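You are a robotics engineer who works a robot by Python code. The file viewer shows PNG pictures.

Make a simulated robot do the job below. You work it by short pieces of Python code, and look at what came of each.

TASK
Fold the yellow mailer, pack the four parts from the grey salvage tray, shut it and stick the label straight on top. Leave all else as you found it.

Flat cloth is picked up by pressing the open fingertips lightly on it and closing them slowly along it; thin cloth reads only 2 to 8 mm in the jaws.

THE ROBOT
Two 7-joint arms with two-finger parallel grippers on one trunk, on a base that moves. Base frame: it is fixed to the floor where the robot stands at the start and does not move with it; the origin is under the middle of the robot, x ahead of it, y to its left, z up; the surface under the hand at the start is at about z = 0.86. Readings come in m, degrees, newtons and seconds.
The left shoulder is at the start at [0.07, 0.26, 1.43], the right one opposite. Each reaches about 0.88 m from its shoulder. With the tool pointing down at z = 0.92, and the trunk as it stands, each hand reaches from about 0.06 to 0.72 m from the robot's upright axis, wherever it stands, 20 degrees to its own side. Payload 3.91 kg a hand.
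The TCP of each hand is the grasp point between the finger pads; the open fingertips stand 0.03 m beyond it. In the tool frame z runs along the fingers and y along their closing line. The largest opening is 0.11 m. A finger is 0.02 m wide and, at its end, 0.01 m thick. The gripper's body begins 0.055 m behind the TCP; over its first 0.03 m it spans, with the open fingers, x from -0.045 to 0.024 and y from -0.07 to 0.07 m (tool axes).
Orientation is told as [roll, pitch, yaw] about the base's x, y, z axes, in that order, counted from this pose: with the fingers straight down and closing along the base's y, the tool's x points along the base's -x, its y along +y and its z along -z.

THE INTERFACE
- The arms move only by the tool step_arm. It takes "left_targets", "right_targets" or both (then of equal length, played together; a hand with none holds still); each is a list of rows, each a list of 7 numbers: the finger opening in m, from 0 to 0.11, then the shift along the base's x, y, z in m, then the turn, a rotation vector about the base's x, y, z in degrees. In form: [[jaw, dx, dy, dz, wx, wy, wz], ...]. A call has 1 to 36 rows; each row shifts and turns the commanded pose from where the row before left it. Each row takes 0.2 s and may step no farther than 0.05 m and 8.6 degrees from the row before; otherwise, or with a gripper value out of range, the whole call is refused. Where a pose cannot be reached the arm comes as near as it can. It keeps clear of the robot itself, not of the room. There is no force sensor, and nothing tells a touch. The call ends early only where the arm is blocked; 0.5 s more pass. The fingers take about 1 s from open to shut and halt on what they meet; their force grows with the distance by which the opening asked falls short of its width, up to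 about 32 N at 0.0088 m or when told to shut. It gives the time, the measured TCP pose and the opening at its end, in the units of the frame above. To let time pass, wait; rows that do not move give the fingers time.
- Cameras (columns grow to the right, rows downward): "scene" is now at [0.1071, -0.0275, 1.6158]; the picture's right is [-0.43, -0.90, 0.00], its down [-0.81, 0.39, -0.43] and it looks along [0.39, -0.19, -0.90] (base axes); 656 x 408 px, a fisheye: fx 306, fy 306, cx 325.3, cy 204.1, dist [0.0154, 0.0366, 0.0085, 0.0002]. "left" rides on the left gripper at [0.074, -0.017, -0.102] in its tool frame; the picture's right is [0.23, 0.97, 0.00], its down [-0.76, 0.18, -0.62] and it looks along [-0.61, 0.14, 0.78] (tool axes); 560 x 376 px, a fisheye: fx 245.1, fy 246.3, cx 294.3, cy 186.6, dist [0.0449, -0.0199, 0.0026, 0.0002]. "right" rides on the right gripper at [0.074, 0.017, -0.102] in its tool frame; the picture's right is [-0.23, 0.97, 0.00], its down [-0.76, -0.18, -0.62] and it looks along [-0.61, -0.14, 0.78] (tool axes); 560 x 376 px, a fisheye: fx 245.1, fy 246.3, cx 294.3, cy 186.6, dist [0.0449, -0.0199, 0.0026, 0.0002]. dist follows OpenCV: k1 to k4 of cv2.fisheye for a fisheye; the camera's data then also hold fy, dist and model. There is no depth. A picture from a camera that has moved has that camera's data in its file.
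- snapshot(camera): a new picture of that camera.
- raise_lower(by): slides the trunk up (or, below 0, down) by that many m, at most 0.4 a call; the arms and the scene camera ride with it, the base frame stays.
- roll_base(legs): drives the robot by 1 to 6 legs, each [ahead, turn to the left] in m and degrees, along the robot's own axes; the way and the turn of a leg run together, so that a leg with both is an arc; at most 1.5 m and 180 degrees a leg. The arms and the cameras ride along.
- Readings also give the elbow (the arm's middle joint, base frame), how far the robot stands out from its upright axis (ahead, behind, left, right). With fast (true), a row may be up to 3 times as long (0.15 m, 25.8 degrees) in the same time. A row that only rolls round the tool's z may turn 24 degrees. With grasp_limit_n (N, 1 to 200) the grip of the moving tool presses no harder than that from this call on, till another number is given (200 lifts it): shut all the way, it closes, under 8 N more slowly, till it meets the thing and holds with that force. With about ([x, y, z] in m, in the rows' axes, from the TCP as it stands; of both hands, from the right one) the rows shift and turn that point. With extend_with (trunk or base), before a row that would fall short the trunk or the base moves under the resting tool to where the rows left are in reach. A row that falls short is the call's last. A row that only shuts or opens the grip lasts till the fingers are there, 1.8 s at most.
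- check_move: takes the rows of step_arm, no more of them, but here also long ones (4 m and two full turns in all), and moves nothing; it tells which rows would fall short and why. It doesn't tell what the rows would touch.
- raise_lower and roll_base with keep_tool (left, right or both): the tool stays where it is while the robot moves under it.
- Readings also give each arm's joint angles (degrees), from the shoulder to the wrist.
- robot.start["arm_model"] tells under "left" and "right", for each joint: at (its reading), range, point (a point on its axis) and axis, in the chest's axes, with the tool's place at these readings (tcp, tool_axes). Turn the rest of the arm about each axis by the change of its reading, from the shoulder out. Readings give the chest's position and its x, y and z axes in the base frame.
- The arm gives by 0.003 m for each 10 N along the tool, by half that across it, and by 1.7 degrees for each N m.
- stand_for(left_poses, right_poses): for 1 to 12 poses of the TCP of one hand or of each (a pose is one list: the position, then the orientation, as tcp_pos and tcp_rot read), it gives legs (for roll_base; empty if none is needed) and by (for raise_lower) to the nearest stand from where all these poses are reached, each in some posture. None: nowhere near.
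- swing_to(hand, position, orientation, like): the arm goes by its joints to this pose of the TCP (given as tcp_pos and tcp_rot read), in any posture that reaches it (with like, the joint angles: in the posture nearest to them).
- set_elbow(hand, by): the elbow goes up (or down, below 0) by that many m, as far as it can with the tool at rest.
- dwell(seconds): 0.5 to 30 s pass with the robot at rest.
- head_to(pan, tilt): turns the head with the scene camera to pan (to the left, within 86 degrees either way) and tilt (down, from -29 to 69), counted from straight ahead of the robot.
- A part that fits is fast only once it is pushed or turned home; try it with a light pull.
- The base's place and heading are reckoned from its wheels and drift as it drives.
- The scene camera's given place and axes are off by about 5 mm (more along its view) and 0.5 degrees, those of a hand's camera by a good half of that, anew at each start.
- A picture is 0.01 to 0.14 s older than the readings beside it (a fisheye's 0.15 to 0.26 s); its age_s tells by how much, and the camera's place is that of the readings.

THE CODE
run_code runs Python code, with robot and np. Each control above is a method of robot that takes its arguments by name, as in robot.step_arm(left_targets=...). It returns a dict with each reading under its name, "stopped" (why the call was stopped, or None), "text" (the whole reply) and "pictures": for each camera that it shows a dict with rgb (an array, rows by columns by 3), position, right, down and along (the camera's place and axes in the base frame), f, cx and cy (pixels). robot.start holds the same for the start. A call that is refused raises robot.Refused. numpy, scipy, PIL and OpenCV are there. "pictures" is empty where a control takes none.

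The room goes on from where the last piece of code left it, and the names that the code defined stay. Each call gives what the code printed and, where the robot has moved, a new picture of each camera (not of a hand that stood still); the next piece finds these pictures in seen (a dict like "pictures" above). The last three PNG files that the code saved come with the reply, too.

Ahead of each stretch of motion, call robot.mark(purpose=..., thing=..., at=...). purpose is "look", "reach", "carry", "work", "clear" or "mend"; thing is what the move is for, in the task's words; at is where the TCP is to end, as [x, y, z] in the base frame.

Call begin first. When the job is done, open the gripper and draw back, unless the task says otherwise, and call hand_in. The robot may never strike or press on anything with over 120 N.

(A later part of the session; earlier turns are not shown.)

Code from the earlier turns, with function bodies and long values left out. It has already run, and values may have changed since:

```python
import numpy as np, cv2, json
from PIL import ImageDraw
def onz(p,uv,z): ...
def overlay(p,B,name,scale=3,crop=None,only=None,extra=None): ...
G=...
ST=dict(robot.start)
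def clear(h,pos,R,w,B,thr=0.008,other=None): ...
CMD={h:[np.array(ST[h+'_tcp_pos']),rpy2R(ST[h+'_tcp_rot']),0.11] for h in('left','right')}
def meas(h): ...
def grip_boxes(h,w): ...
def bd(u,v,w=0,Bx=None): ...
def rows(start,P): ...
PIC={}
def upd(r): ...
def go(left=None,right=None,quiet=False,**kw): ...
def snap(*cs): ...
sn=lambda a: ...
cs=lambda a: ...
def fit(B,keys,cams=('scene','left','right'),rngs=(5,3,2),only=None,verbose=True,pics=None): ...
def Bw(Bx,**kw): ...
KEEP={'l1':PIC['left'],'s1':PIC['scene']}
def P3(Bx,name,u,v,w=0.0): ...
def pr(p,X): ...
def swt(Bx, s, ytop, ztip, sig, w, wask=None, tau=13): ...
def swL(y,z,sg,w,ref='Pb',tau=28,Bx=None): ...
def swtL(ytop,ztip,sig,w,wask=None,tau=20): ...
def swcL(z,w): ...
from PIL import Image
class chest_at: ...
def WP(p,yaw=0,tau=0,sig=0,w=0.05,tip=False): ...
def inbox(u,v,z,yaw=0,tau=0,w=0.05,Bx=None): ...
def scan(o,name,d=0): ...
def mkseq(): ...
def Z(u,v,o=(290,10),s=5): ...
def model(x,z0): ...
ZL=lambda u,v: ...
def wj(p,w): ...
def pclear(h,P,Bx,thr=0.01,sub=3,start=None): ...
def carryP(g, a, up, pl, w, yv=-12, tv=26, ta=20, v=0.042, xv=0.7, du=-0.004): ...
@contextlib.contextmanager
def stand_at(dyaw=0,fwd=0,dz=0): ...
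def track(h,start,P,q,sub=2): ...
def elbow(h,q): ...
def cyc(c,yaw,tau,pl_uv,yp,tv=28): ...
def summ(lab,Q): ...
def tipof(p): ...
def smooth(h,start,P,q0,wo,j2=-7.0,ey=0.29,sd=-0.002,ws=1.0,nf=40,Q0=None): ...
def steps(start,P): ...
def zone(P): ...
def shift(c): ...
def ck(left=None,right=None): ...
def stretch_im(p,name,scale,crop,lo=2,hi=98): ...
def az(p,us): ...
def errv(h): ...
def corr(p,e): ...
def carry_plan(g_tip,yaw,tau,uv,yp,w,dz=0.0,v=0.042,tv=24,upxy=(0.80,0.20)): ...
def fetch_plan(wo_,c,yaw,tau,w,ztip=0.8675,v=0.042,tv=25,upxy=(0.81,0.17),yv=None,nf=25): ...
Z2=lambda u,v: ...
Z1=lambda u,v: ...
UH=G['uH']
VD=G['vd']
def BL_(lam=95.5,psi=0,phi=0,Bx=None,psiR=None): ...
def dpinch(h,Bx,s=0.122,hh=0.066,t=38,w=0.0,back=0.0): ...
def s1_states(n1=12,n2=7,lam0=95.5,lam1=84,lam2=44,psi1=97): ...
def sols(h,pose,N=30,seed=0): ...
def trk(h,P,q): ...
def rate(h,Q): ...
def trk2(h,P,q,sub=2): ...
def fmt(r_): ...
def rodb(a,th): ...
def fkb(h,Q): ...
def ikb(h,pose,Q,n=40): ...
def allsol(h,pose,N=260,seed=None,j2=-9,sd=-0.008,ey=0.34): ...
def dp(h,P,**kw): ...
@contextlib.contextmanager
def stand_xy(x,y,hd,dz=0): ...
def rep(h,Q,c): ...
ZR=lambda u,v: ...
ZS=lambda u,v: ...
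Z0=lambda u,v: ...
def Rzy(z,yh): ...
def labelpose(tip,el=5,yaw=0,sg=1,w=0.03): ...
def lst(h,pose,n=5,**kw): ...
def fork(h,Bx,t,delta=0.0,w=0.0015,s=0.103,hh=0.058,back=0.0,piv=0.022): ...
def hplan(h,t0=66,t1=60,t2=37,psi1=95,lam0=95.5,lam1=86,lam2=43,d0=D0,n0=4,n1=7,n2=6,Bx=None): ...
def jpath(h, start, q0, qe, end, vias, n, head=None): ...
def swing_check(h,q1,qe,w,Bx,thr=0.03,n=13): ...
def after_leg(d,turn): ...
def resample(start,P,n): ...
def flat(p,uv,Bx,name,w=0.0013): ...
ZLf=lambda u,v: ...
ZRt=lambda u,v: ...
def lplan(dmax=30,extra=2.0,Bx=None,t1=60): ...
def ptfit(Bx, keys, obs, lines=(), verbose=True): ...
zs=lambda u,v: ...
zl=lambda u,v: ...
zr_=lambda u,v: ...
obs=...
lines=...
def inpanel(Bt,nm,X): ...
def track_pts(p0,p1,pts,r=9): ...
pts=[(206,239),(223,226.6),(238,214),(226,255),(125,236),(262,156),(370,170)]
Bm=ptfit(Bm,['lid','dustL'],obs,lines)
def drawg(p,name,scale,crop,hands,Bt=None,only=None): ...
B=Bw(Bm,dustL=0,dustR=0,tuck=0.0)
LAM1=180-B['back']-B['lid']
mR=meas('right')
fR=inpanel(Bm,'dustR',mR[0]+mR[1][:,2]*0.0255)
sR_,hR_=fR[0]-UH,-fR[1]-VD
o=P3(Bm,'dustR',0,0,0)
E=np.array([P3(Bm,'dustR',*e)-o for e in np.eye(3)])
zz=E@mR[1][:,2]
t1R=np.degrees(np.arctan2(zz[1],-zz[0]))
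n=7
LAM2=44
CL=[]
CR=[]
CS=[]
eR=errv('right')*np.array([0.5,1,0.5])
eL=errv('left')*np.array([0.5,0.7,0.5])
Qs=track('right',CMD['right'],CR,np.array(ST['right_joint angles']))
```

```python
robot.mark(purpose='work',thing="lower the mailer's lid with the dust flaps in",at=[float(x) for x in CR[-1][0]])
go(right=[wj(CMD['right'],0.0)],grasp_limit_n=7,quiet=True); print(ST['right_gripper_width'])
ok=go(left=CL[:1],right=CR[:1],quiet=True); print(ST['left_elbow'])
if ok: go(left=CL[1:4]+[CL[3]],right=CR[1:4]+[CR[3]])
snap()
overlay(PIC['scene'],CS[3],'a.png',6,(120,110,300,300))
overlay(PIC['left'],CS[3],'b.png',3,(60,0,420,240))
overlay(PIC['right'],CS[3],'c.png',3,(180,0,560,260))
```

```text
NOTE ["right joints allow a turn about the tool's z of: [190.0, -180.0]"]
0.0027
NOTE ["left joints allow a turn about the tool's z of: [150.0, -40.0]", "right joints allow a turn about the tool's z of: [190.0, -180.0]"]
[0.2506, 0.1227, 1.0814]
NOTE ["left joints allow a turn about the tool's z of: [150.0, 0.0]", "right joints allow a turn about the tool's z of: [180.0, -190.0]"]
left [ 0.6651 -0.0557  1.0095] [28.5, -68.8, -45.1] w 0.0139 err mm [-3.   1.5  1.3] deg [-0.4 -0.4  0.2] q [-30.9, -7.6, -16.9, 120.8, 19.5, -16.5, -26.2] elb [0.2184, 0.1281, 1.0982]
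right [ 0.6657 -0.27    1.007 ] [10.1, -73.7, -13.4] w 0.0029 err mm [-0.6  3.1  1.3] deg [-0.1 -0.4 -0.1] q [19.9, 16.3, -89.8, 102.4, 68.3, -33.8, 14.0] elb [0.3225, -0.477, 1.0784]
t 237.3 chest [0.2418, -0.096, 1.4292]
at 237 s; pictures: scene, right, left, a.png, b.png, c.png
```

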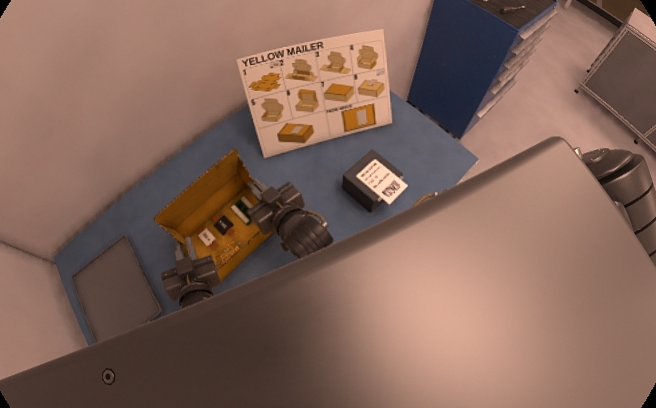

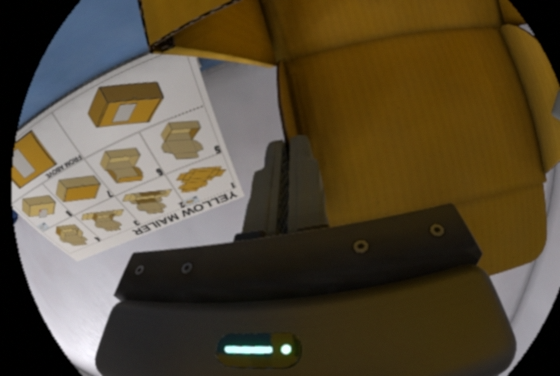

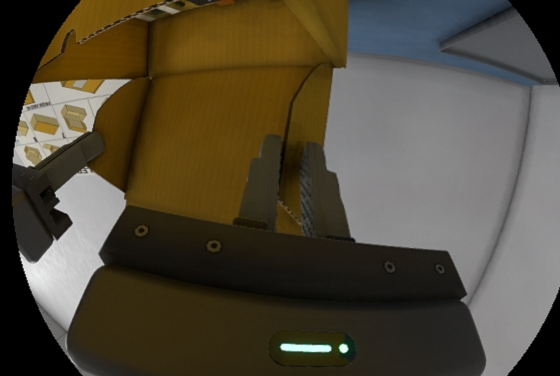

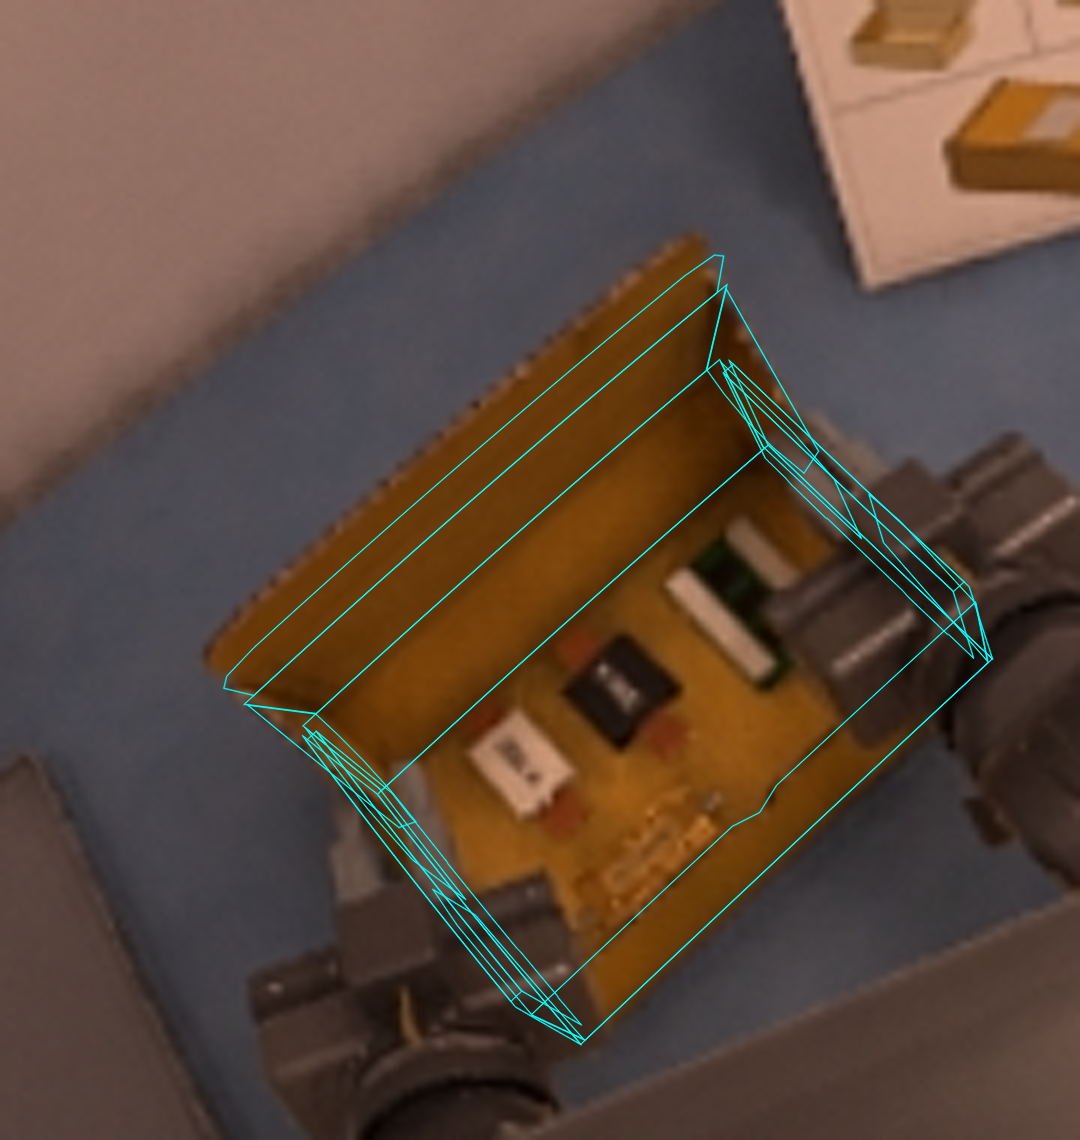

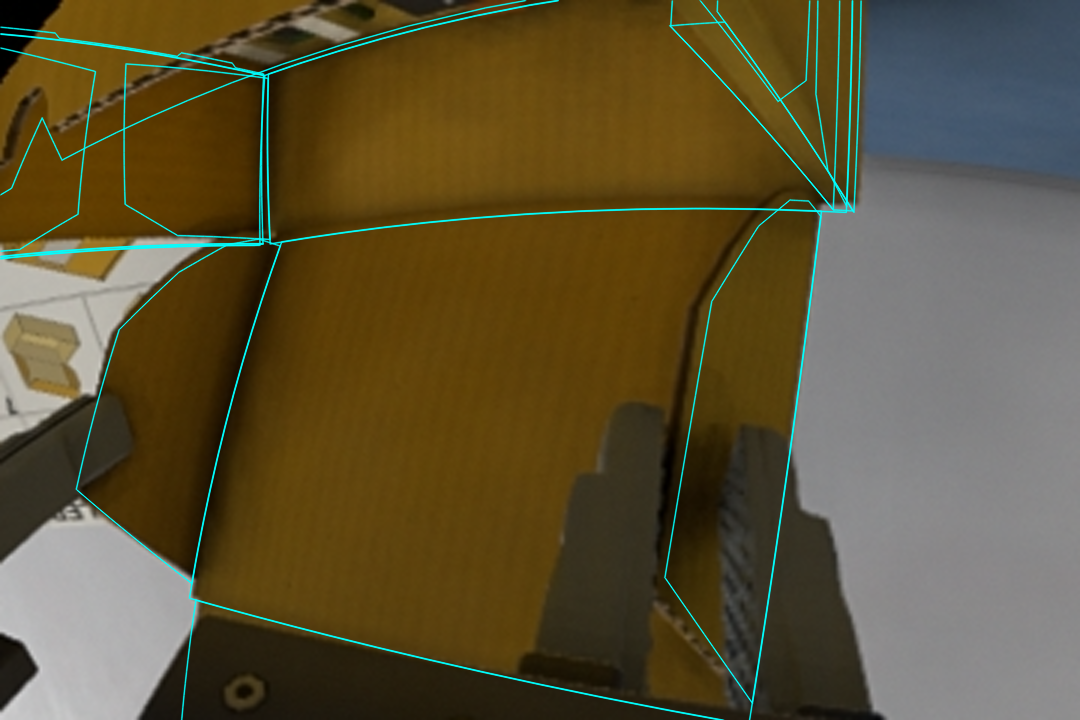

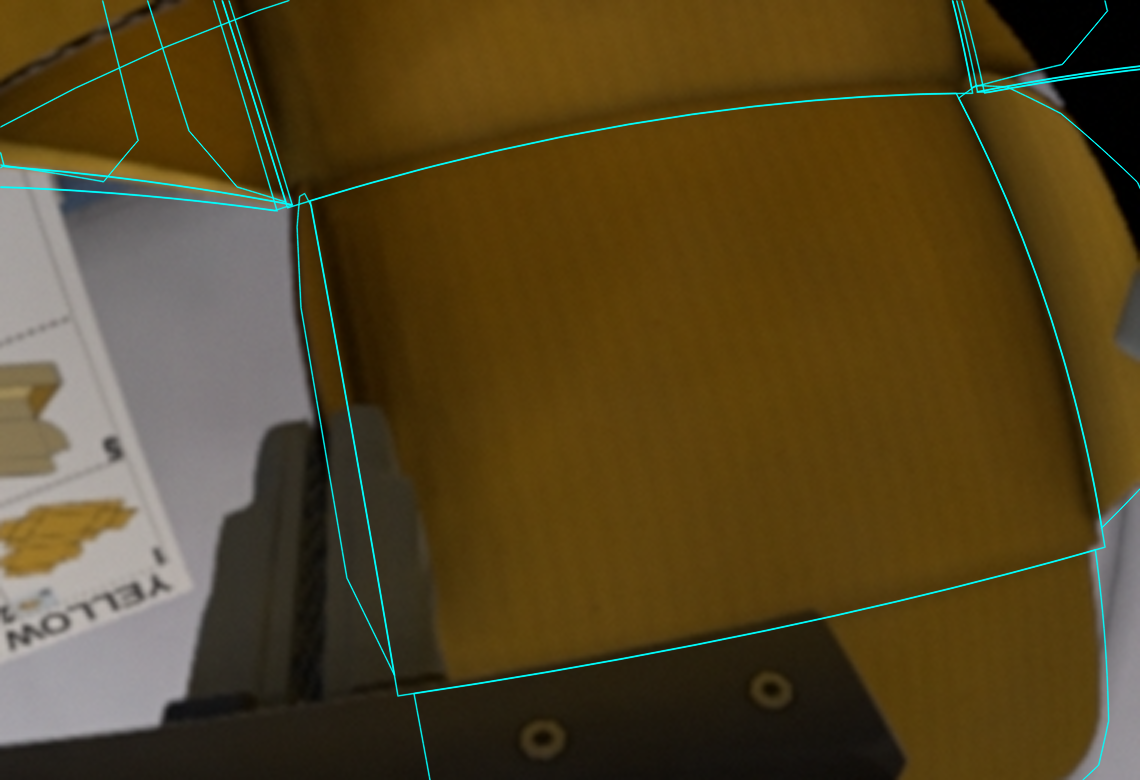

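```python
ok,t=ck(left=CL[4:],right=CR[4:]); print(ok,t)
if ok: go(left=CL[4:]+[CL[-1]],right=CR[4:]+[CR[-1]])
snap()
for c in PIC: KEEP['l44_'+c]=PIC[c]
overlay(PIC['scene'],CS[-1],'a.png',6,(130,130,310,310))
overlay(PIC['left'],CS[-1],'b.png',3,(40,0,420,240))
overlay(PIC['right'],CS[-1],'c.png',3,(140,0,560,260))
```

```text
True every row is in reach
NOTE ["left joints allow a turn about the tool's z of: [150.0, -10.0]", "right joints allow a turn about the tool's z of: [180.0, -200.0]"]
left [ 0.648  -0.0572  0.9713] [54.9, -69.8, -67.1] w 0.0138 err mm [-4.3  1.9  1.1] deg [-0.  -0.4  0.2] q [-31.1, -6.4, -20.7, 108.6, 25.2, 3.4, -27.3] elb [0.215, 0.1325, 1.091]
right [ 0.6512 -0.2709  0.9644] [24.6, -79.0, -26.7] w 0.0027 err mm [-0.1  3.2 -2. ] deg [-0.1 -0.2 -0.2] q [16.9, 16.3, -92.3, 91.6, 67.5, -20.4, 25.0] elb [0.3022, -0.4735, 1.0732]
t 238.4 chest [0.2422, -0.0957, 1.4295]
at 238 s; pictures: scene, right, left, a.png, b.png, c.png
```

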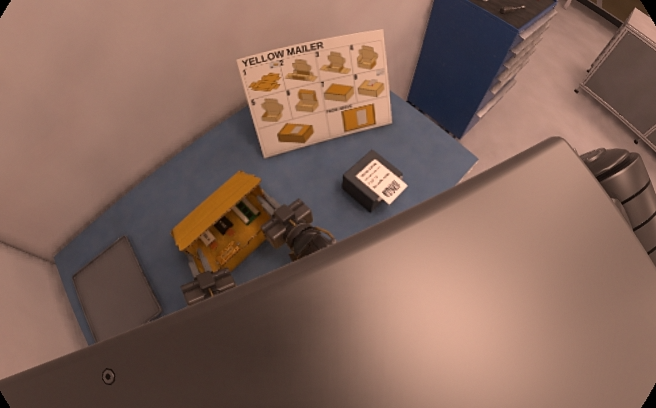

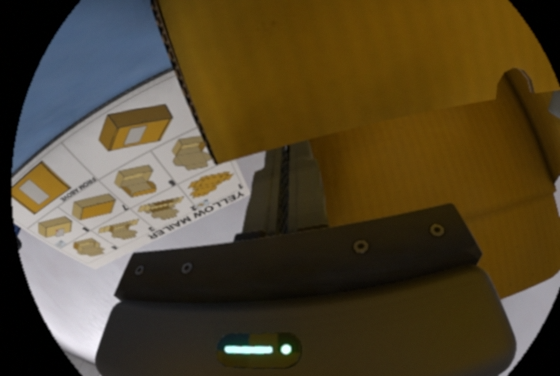

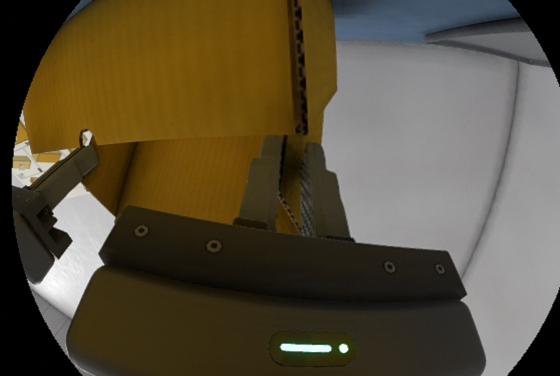

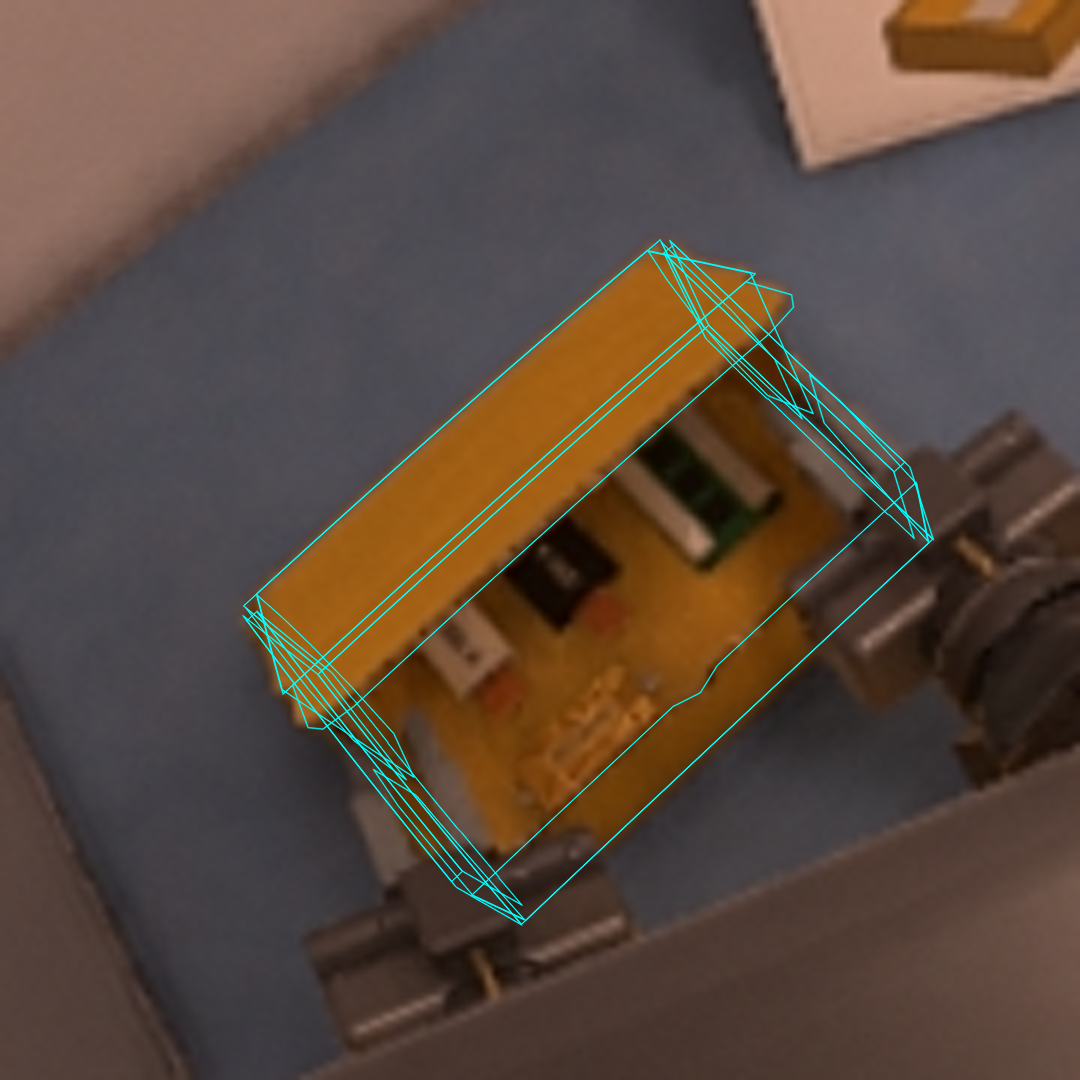

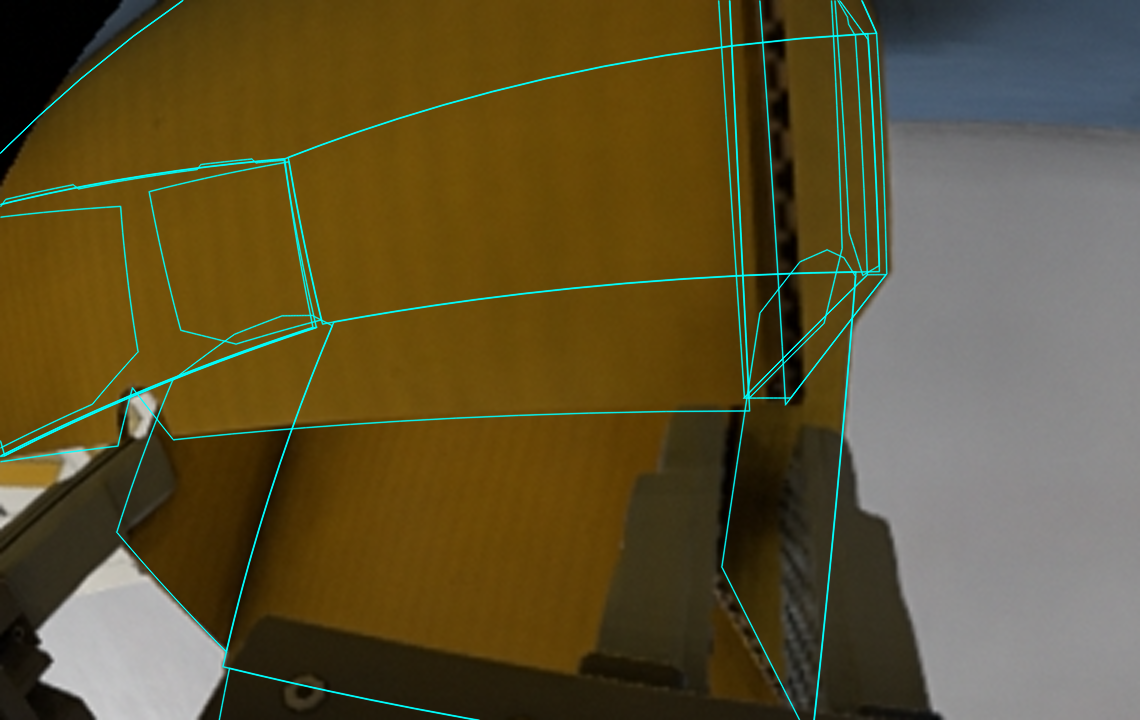

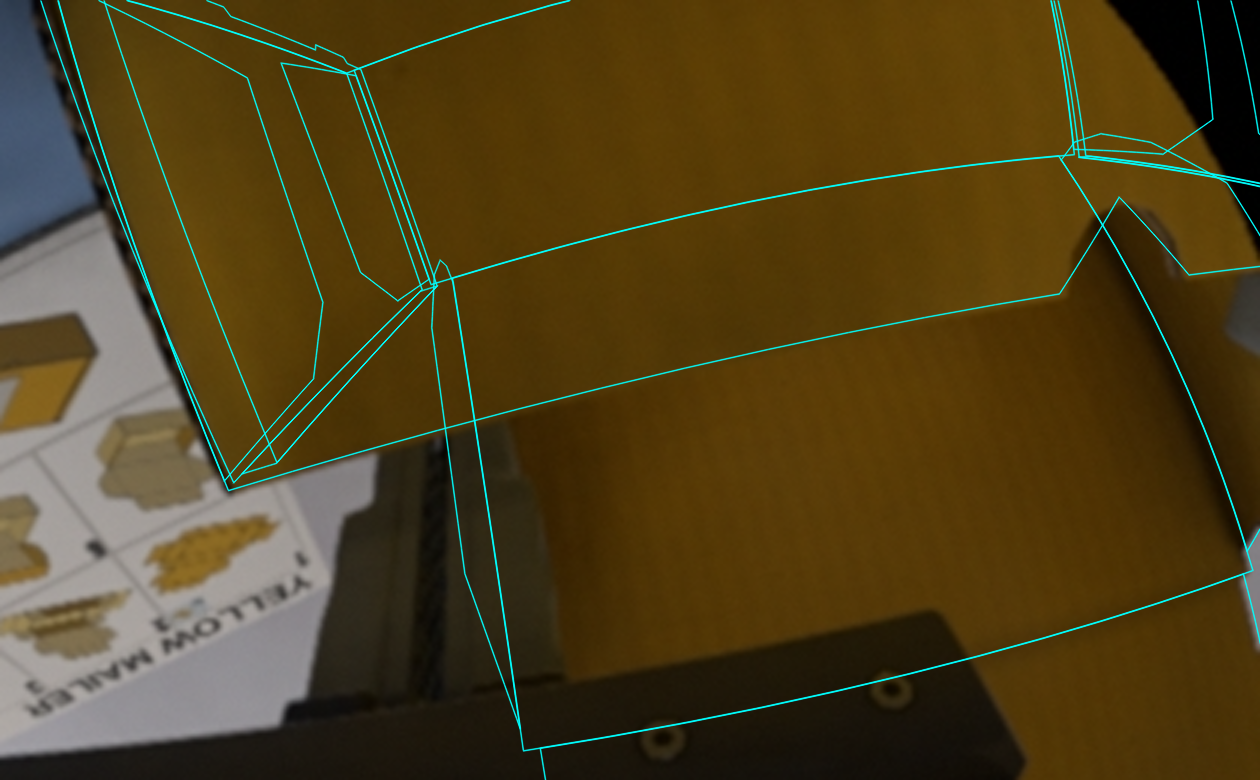

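```python
B=Bw(B); LAMc=44.5
def Bs_(lam,phi,Bx=None): return BL_(lam,92,phi,Bx=Bx,psiR=97)
UL=G['uL']; TH=0.0013
def vR(Bt,e,lean):
    a=-bd(1,0,0,Bt); v=bd(0,1,0,Bt); up=np.array([0,0,1.0])
    back=cs(e)*a+sn(e)*up; y=-sn(e)*a+cs(e)*up     # +y finger is the far one
    back=cs(lean)*back+sn(lean)*v
    return Rzy(-back,y)
def fcorn(pose,sg):
    w=pose[2]; return [pose[0]+pose[1]@np.array([x,sg*(w/2+t),z]) for x in (-0.01,0.01) for t,z in ((0,0.03),(0.005,0.03),(0.0085,0.026))]
def gap(Bt,nm,pose,sg): return min(-inpanel(Bt,nm,c)[2]-TH for c in fcorn(pose,sg))
def vpose(lam,phi,e,lean=15,d=0.047,v=0.02,w=0.05,g=0.0,Bx=None):
    Bt=Bs_(lam,phi,Bx); R=vR(Bt,e,lean)
    X=P3(Bt,'tuck',UL+d,v,-TH); n=P3(Bt,'tuck',UL+d,v,-1)-P3(Bt,'tuck',UL+d,v,0)
    pose=[X-R@np.array([0,-w/2,0.03]),R,w]
    pose[0]=pose[0]+n*(g-gap(Bt,'tuck',pose,-1))
    return pose
p=vpose(LAMc,104,68); print('cam side',p[1][:,0].round(2),'far finger dir',p[1][:,1].round(2))
for lean in (0,15,25):
    for w in (0.05,0.054): print(lean,w,round(gap(Bs_(LAMc,104),'lid',vpose(LAMc,104,68,lean,w=w),1),4))
for lean in (10,25):
    P=[vpose(LAMc,104*f,56+12*f,lean) for f in np.linspace(0,1,7)]+[vpose(l,104,68-(LAMc-l),lean) for l in (36,28,20)]
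    print('lean',lean); lst('left',P[0],5); print('  end'); lst('left',P[6],5)
    Q,c=dp('left',P); rep('left',Q,c)
    if Q is not None: print(Q.round())
```

```text
cam side [ 0.06  0.97 -0.24] far finger dir [0.93 0.04 0.37]
0 0.05 -0.0014
0 0.054 0.0023
15 0.05 -0.0029
15 0.054 0.0008
25 0.05 -0.0039
25 0.054 -0.0002
lean 10
    none
  end
     [  97.   -5. -136.  124.  -58.  -39.  144.] [ 0.73 -0.04  1.45] 0.088
     [  83.    6. -116.  123.  -82.  -42.  141.] [0.75 0.02 1.37] 0.085
     [  83.    6. -116.  123.  -82.  -42.  141.] [0.75 0.02 1.37] 0.085
     [  83.    6. -116.  123.  -82.  -42.  141.] [0.75 0.02 1.37] 0.085
     [  83.    6. -116.  123.  -82.  -42.  141.] [0.75 0.02 1.37] 0.085
    left none at 0
lean 25
     [  83.   16. -145.  142.   69.  -94.    4.] [0.76 0.09 1.36] -0.002
     [  82.   17. -143.  142.   68.  -94.    3.] [0.76 0.1  1.35] -0.002
     [  76.   22. -134.  142.   61.  -95.    0.] [0.76 0.13 1.32] -0.004
     [  61.   29. -112.  141.   45.  -97.   -6.] [0.72 0.18 1.25] -0.007
     [  54.   30. -102.  141.   39.  -98.   -9.] [0.7  0.2  1.22] -0.008
  end
     [  96.    6. -145.  129.  -28.  -57.  116.] [0.76 0.03 1.45] 0.067
     [ 61.  25. -89. 129. -82. -59. 110.] [0.73 0.15 1.26] 0.065
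     [ 60.  25. -89. 129. -82. -59. 110.] [0.73 0.16 1.26] 0.065
     [ 24.  22. -75. 129.  77. -95. -70.] [0.58 0.18 1.1 ] 0.018
     [ -7.  -8. -16. 129.  -3. -93. -60.] [0.36 0.07 1.06] 0.013
    left 113734 mg=2.0 j=5.0 j2=15.0 sd=-0.008 ey=[0.17, 0.21] ez=1.06 step=60.0 [  53.   31. -102.  141.   38.  -98.   -9.] [ 27.  22. -79. 129.  82. -95. -70.] [  4.  17. -76. 119.  75. -51. -82.]
[[  53.   31. -102.  141.   38.  -98.   -9.]
 [  50.   30.  -99.  141.   38.  -98.  -10.]
 [  46.   30.  -97.  139.   39.  -97.  -13.]
 [  41.   30.  -94.  138.   44.  -95.  -20.]
 [  36.   29.  -91.  135.   54.  -93.  -33.]
 [  32.   26.  -87.  132.   69.  -93.  -51.]
 [  27.   22.  -79.  129.   82.  -95.  -70.]
 [  42.   28. -107.  128.   64.  -83.  -32.]
 [   6.   15.  -70.  125.   82.  -64.  -92.]
 [   4.   17.  -76.  119.   75.  -51.  -82.]]
at 238 s; pictures: none, as the robot has not moved
```

```python
def fpts(pose,sg):
    # outline points of one finger (tip part and shank)
    w=pose[2]; o=[]
    for x in (-0.01,0.01):
        for z in np.linspace(-0.02,0.026,24): o.append([x,sg*(w/2+(0.0085 if z>-0.004 else 0.013)),z]); o.append([x,sg*w/2,z])
        o+= [[x,sg*w/2,0.03],[x,sg*(w/2+0.005),0.03],[x,sg*(w/2+0.0075),0.0285]]
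    return pose[0]+np.array(o)@pose[1].T
def gap2(Bt,nm,pose,sg):
    o=P3(Bt,nm,0,0,0); E=np.array([P3(Bt,nm,*e)-o for e in np.eye(3)]); F=(fpts(pose,sg)-o)@E.T
    lo,hi=(UL,G['uT']) if nm=='tuck' else (UH,UL+TH)
    m=(F[:,0]>=lo)&(F[:,0]<=hi)
    return (-F[m,2]-TH).min() if m.any() else np.nan
def vR(Bt,e,lean,side=1):
    a=-bd(1,0,0,Bt); v=bd(0,1,0,Bt); up=np.array([0,0,1.0])
    back=cs(e)*a+sn(e)*up; y=-sn(e)*a+cs(e)*up
    back=cs(lean)*back+sn(lean)*v
    return Rzy(-back,y*side)
def vpose(lam,phi,e,lean=18,d=0.047,v=0.02,w=0.05,g=0.0,Bx=None,side=1):
    Bt=Bs_(lam,phi,Bx); R=vR(Bt,e,lean,side)
    X=P3(Bt,'tuck',UL+d,v,-TH); n=P3(Bt,'tuck',UL+d,v,-1)-P3(Bt,'tuck',UL+d,v,0)
    pose=[X-R@np.array([0,-side*w/2,0.03]),R,w]
    pose[0]=pose[0]+n*(g-gap2(Bt,'tuck',pose,-side))
    return pose
for e1 in (46,52):
    for w in (0.046,0.05,0.054):
        p=vpose(LAMc,104,e1,w=w); Bt=Bs_(LAMc,104); print(e1,w,round(gap2(Bt,'lid',p,1),4),[ (UL-inpanel(Bt,'lid',c)[0]).round(4) for c in fcorn(p,1)[::3]])
for side in (1,-1):
  for lean in (14,24):
    P=[vpose(LAMc,104*f,28+22*f,lean,side=side) for f in np.linspace(0,1,7)]+[vpose(l,104,50-(LAMc-l),lean,side=side) for l in (36,28,20)]
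    Q,c=dp('left',P); print('side',side,'lean',lean); rep('left',Q,c)
```

```text
46 0.046 -0.002 [np.float64(0.0053), np.float64(0.0115)]
46 0.05 0.002 [np.float64(0.0054), np.float64(0.0116)]
46 0.054 0.006 [np.float64(0.0055), np.float64(0.0117)]
52 0.046 -0.0027 [np.float64(0.0103), np.float64(0.0164)]
52 0.05 0.0013 [np.float64(0.0108), np.float64(0.0169)]
52 0.054 0.0052 [np.float64(0.0113), np.float64(0.0174)]
side 1 lean 14
    left none at 0
side 1 lean 24
    left 2175104 mg=2.0 j=5.0 j2=10.0 sd=-0.009 ey=[0.16, 0.2] ez=1.05 step=144.0 [  21.   16.  -53.  140.  -75. -113.   43.] [  66.   26. -123.  131.    6.  -91.   40.] [ -3.  15. -74. 111.  72. -26. -85.]
side -1 lean 14
    left none at 0
side -1 lean 24
    left 5411067 mg=2.0 j=6.0 j2=-7.0 sd=-0.006 ey=[0.12, 0.21] ez=1.08 step=184.0 [  18.   15.  -50.  140.  -79. -113. -138.] [  27.   27.  -64.  131.  -51.  -91. -136.] [-27.  -4. -34. 114.  30. -17.  83.]
at 238 s; pictures: none, as the robot has not moved
```

```python
mL=meas('left')
for phi in (0,30,50,60,70,85,100,106):
    Bt=BL_(LAMc,99,phi,psiR=92); print(phi,[x for x in clear('left',*mL,Bt,0.02) if x[1]=='tuck'])
for side in (1,-1):
  for lean,e0,e1 in ((-8,28,50),(-18,28,50),(-18,35,56)):
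    P=[vpose(LAMc,104*f,e0+(e1-e0)*f,lean,side=side,v=-0.025) for f in np.linspace(0,1,7)]+[vpose(l,104,e1-(LAMc-l),lean,side=side,v=-0.025) for l in (36,28,20)]
    Q,c=dp('right',P); print('side',side,'lean',lean,e0,e1,'cam',P[0][1][:,0].round(1)); rep('right',Q,c)
```

```text
0 []
30 []
50 [('body', 'tuck', 18.9)]
60 [('body', 'tuck', 12.2)]
70 [('body', 'tuck', 14.4)]
85 []
100 [('tip+', 'tuck', 18.2), ('fin+', 'tuck', 15.9), ('tip-', 'tuck', 14.1), ('fin-', 'tuck', 11.4)]
106 [('tip+', 'tuck', 13.9), ('fin+', 'tuck', 13.7), ('tip-', 'tuck', 8.7), ('fin-', 'tuck', 8.5)]
side 1 lean -8 28 50 cam [-0.2  1.   0.1]
    right 39330 mg=2.0 j=5.0 j2=-8.0 sd=0.035 ey=[-0.45, -0.3] ez=1.06 step=45.0 [  6.  -2. -65. 128.  67. -60.  52.] [ 19.   4. -71. 116.  61. -82.  79.] [  8.  15. -78. 107.  46. -36.  99.]
side 1 lean -18 28 50 cam [-0.3  0.9  0.1]
    right 61819 mg=8.0 j=5.0 j2=-9.0 sd=0.048 ey=[-0.35, -0.3] ez=1.05 step=55.0 [ -7.  -7. -26. 129. -23. -64. 104.] [  6.  -9. -17. 115. -76. -75. 158.] [-14.   3. -32. 110.  -8. -31.  94.]
side 1 lean -18 35 56 cam [-0.3  0.9  0.2]
    right 9987187 mg=5.0 j=7.0 j2=-6.0 sd=0.053 ey=[-0.55, -0.32] ez=1.05 step=260.0 [  87.    8. -139.  129.   28.  -71. -167.] [  61.   17.  -90.  115.  -53.  -52. -135.] [-14.  -1. -27. 111. -13. -40.  95.]
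side -1 lean -8 28 50 cam [ 0.2 -1.  -0.1]
    right 18051 mg=14.0 j=4.0 j2=3.0 sd=0.013 ey=[-0.54, -0.43] ez=1.07 step=29.0 [  83.    3. -127.  129.  -11.  -91.   43.] [ 17.   8. -65. 117.  27. -83. -73.] [ 11.  16. -82. 107.  49. -37. -79.]
side -1 lean -18 28 50 cam [ 0.3 -0.9 -0.1]
    right 53840 mg=14.0 j=4.0 j2=13.0 sd=0.034 ey=[-0.57, -0.52] ez=1.13 step=43.0 [ 35.  21. -89. 129.  40. -64. -63.] [  76.   13. -118.  118.  -24.  -55.   45.] [  47.   16. -131.  106.   65.  -45.  -44.]
side -1 lean -18 35 56 cam [ 0.3 -0.9 -0.2]
    right 37233 mg=2.0 j=3.0 j2=3.0 sd=0.03 ey=[-0.52, -0.49] ez=1.21 step=42.0 [  88.    8. -139.  129.   28.  -71.   13.] [  89.    4. -130.  116.  -23.  -46.   63.] [  59.    9. -145.  108.   66.  -55.  -28.]
at 238 s; pictures: none, as the robot has not moved
```

```python
for leg in [(-0.13,0),(-0.14,10)]:
    S3=after_leg(*leg); print('LEG',leg,np.round(S3,3))
    with stand_xy(*S3):
        for h,side,lean,v in (('left',1,22,0.025),('left',1,32,0.025),('right',-1,-10,-0.025),('right',1,-10,-0.025)):
            e0,e1=28,50
            P=[vpose(LAMc,104*f,e0+(e1-e0)*f,lean,side=side,v=v) for f in np.linspace(0,1,7)]+[vpose(l,104,e1-(LAMc-l),lean,side=side,v=v) for l in (36,28,20)]
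            Q,c=dp(h,P); print(' side',side,'lean',lean); rep(h,Q,c)
```

```text
LEG (-0.13, 0) [  0.122  -0.059 -18.7  ]
 side 1 lean 22
    left 2023 mg=10.0 j=5.0 j2=-6.0 sd=0.049 ey=[0.09, 0.17] ez=1.05 step=14.0 [   9.   -4.  -44.  122.   70.  -53. -120.] [ 10.  -2. -36. 112.  55. -72. -98.] [ -1.   4. -46. 101.  45. -30. -83.]
 side 1 lean 32
    left 4611 mg=14.0 j=2.0 j2=-9.0 sd=0.04 ey=[0.1, 0.14] ez=1.05 step=19.0 [  0.  -4. -25. 124.  21. -57. -91.] [  1.  -9.  -6. 115. -19. -68. -58.] [-12.  -5. -19. 104.   7. -25. -85.]
 side -1 lean -10
    right 2696 mg=14.0 j=2.0 j2=-9.0 sd=0.036 ey=[-0.34, -0.3] ez=1.06 step=15.0 [ 15.  -0. -37. 112.  -1. -62. -74.] [ 17.  -9. -24.  97. -25. -75. -63.] [  5.   3. -40.  94.   5. -32. -80.]
 side 1 lean -10
    right 2563 mg=14.0 j=2.0 j2=-9.0 sd=0.045 ey=[-0.34, -0.3] ez=1.05 step=15.0 [ 14.  -1. -36. 112.  -1. -62. 105.] [ 17.  -9. -24.  97. -24. -75. 116.] [  5.   2. -38.  94.   4. -32.  99.]
LEG (-0.14, 10) [ 0.109 -0.067 -8.7  ]
 side 1 lean 22
    left 1677 mg=15.0 j=2.0 j2=-8.0 sd=0.051 ey=[0.1, 0.15] ez=1.05 step=14.0 [  16.   -3.  -51.  113.   58.  -57. -104.] [ 11.  -8. -34. 104.  32. -71. -87.] [  2.  -1. -46.  94.  34. -29. -83.]
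 side 1 lean 32
    left 3565 mg=14.0 j=2.0 j2=-9.0 sd=0.041 ey=[0.1, 0.15] ez=1.05 step=18.0 [  7.  -3. -32. 116.  11. -57. -80.] [  8.  -9. -15. 105. -22. -66. -54.] [ -3.  -3. -29.  97.   7. -26. -81.]
 side -1 lean -10
    right 1599 mg=14.0 j=2.0 j2=-9.0 sd=0.042 ey=[-0.31, -0.28] ez=1.05 step=16.0 [  8.  -3. -26. 118.   7. -63. -88.] [ 11.  -9. -16. 105.  -8. -78. -81.] [ -3.  -3. -21. 100.   1. -33. -90.]
 side 1 lean -10
    right 1608 mg=14.0 j=2.0 j2=-9.0 sd=0.042 ey=[-0.32, -0.28] ez=1.05 step=16.0 [  8.  -2. -27. 118.   7. -63.  93.] [ 11.  -9. -16. 105.  -8. -78.  99.] [ -3.  -2. -23. 100.   2. -33.  92.]
at 238 s; pictures: none, as the robot has not moved
```

```python
pose=wj(CMD['left'],0.05); print([x for x in clear('left',*wj(meas('left'),0.05),Bs_(LAMc,0),0.015)])
robot.mark(purpose='clear',thing="the mailer's left dust flap",at=[float(x) for x in pose[0]])
go(left=[pose],grasp_limit_n=200)
snap(); overlay(PIC['left'],Bs_(LAMc,0),'b.png',3,(40,0,420,240))
```

```text
[('tip+', 'dustL', 12.0)]
NOTE ["left joints allow a turn about the tool's z of: [150.0, -10.0]"]
left [ 0.649  -0.058   0.9709] [54.6, -69.7, -67.2] w 0.0499 err mm [-3.3  1.1  0.7] deg [ 0.  -0.3 -0.2] q [-31.0, -6.4, -20.6, 108.5, 25.1, 3.2, -27.3] elb [0.215, 0.1325, 1.091]
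right [ 0.6515 -0.2711  0.9645] [24.4, -79.1, -26.4] w 0.0025 err mm [ 0.2  3.  -1.9] deg [-0.2 -0.2 -0.1] q [16.9, 16.4, -92.3, 91.8, 67.4, -20.6, 24.8] elb [0.3022, -0.4735, 1.0732]
t 239.4 chest [0.2428, -0.0971, 1.4306]
at 239 s; pictures: scene, left, b.png
```

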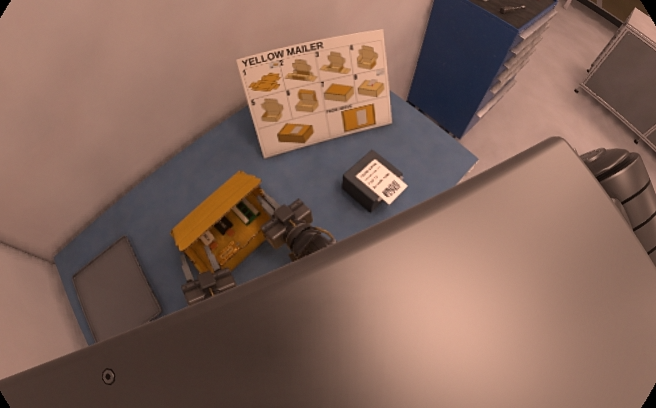

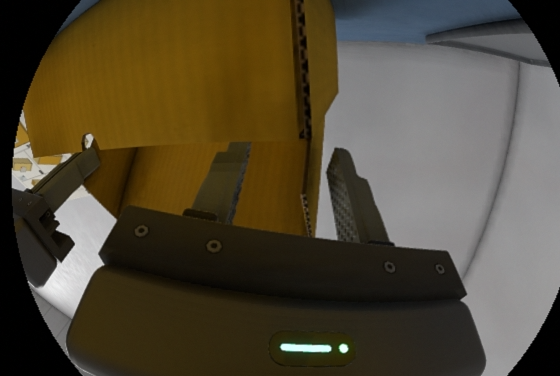

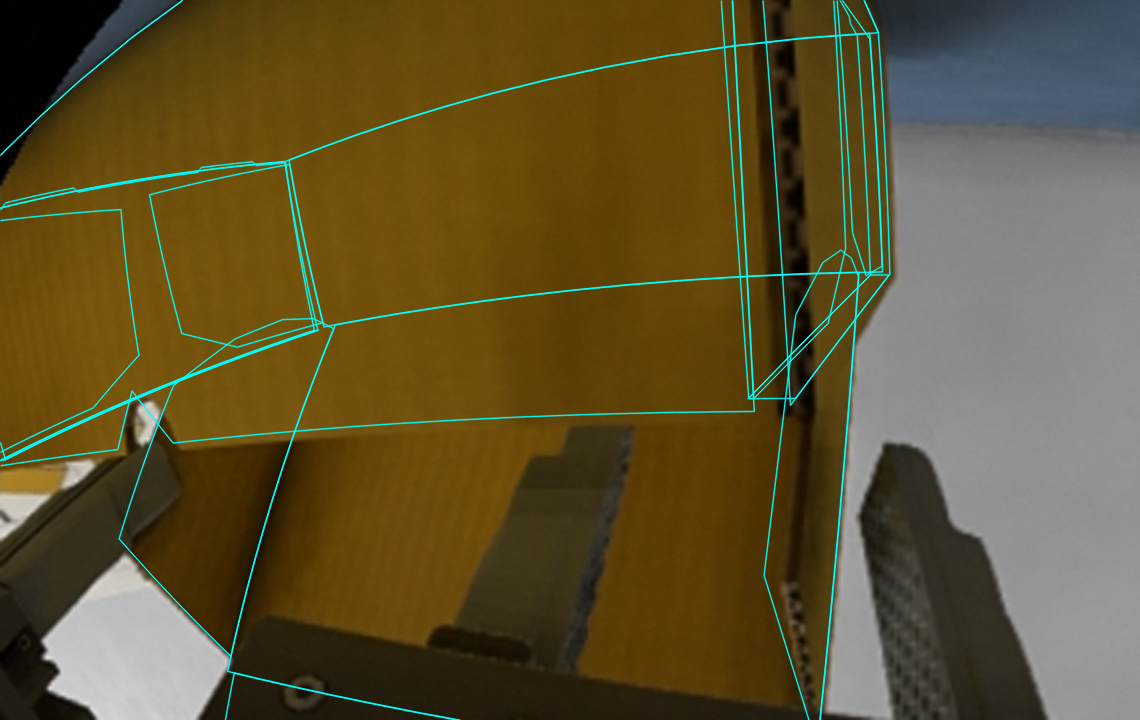

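```python
robot.mark(purpose='reach',thing="the mailer's tuck flap",at=[0.62,-0.13,1.09])
r=robot.roll_base(legs=[[-0.14,10]],keep_tool='right')
print(r['text'][:1300]); upd(r)
```

```text
t: 243.0
left_tcp_pos: [0.4987, 0.0454, 0.9703]
left_tcp_rot: [54.6, -69.7, -57.3]
left_gripper_width: 0.0499
left_joint angles: [-31.0, -6.4, -20.7, 108.6, 25.1, 3.2, -27.4]
left_elbow: [0.0403, 0.1585, 1.0934]
right_tcp_pos: [0.6495, -0.2694, 0.9645]
right_tcp_rot: [24.4, -79.3, -25.8]
right_gripper_width: 0.0034
right_joint angles: [25.5, 20.1, -83.7, 80.5, 57.8, -24.7, 40.7]
right_elbow: [0.277, -0.4529, 1.1032]
trunk travel left (down, up): [-0.939, 0.001]
robot x, y, heading: [0.106, -0.0586, -9.2]
stands out: [0.602, 0.284, 0.323, 0.433]
chest position: [0.1057, -0.0619, 1.4299]
chest axes: [[0.9878, -0.1556, -0.0005], [0.1556, 0.9878, -0.0002], [0.0006, 0.0001, 1.0]]
head pan, tilt: [-25.7, 64.4]
at 243 s; pictures: scene, left
```

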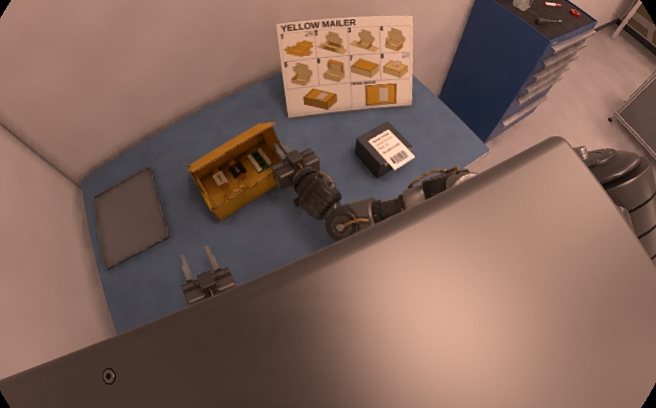

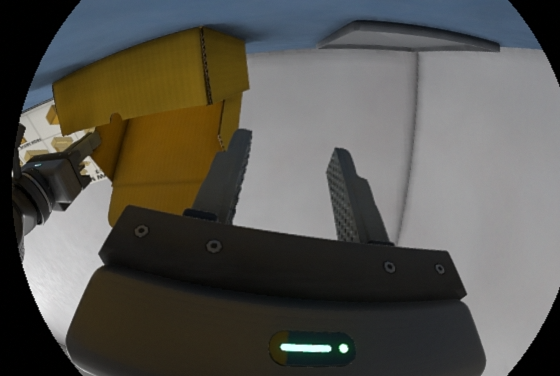

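```python
snap()
for c in PIC: KEEP['l45_'+c]=PIC[c]
for h,w in (('left',0.05),('right',0.0)):
    CMD[h]=meas(h); CMD[h][2]=w
Bt=BL_(LAMc,87,0,psiR=97)
Bt=fit(Bt,['x','y','yaw','lid'],rngs=(6,4,3,2))
overlay(PIC['scene'],Bt,'a.png',8,(175,110,310,230))
overlay(PIC['left'],Bt,'b.png',5,(40,15,270,240))
overlay(PIC['right'],Bt,'c.png',2.6,(130,0,560,320))
```

```text
{'scene': 50, 'left': 31, 'right': 26} med 0.53 {'x': 0.7041, 'y': -0.1644, 'yaw': 1.7514, 'lid': 47.7612}
at 243 s; pictures: a.png, b.png, c.png
```

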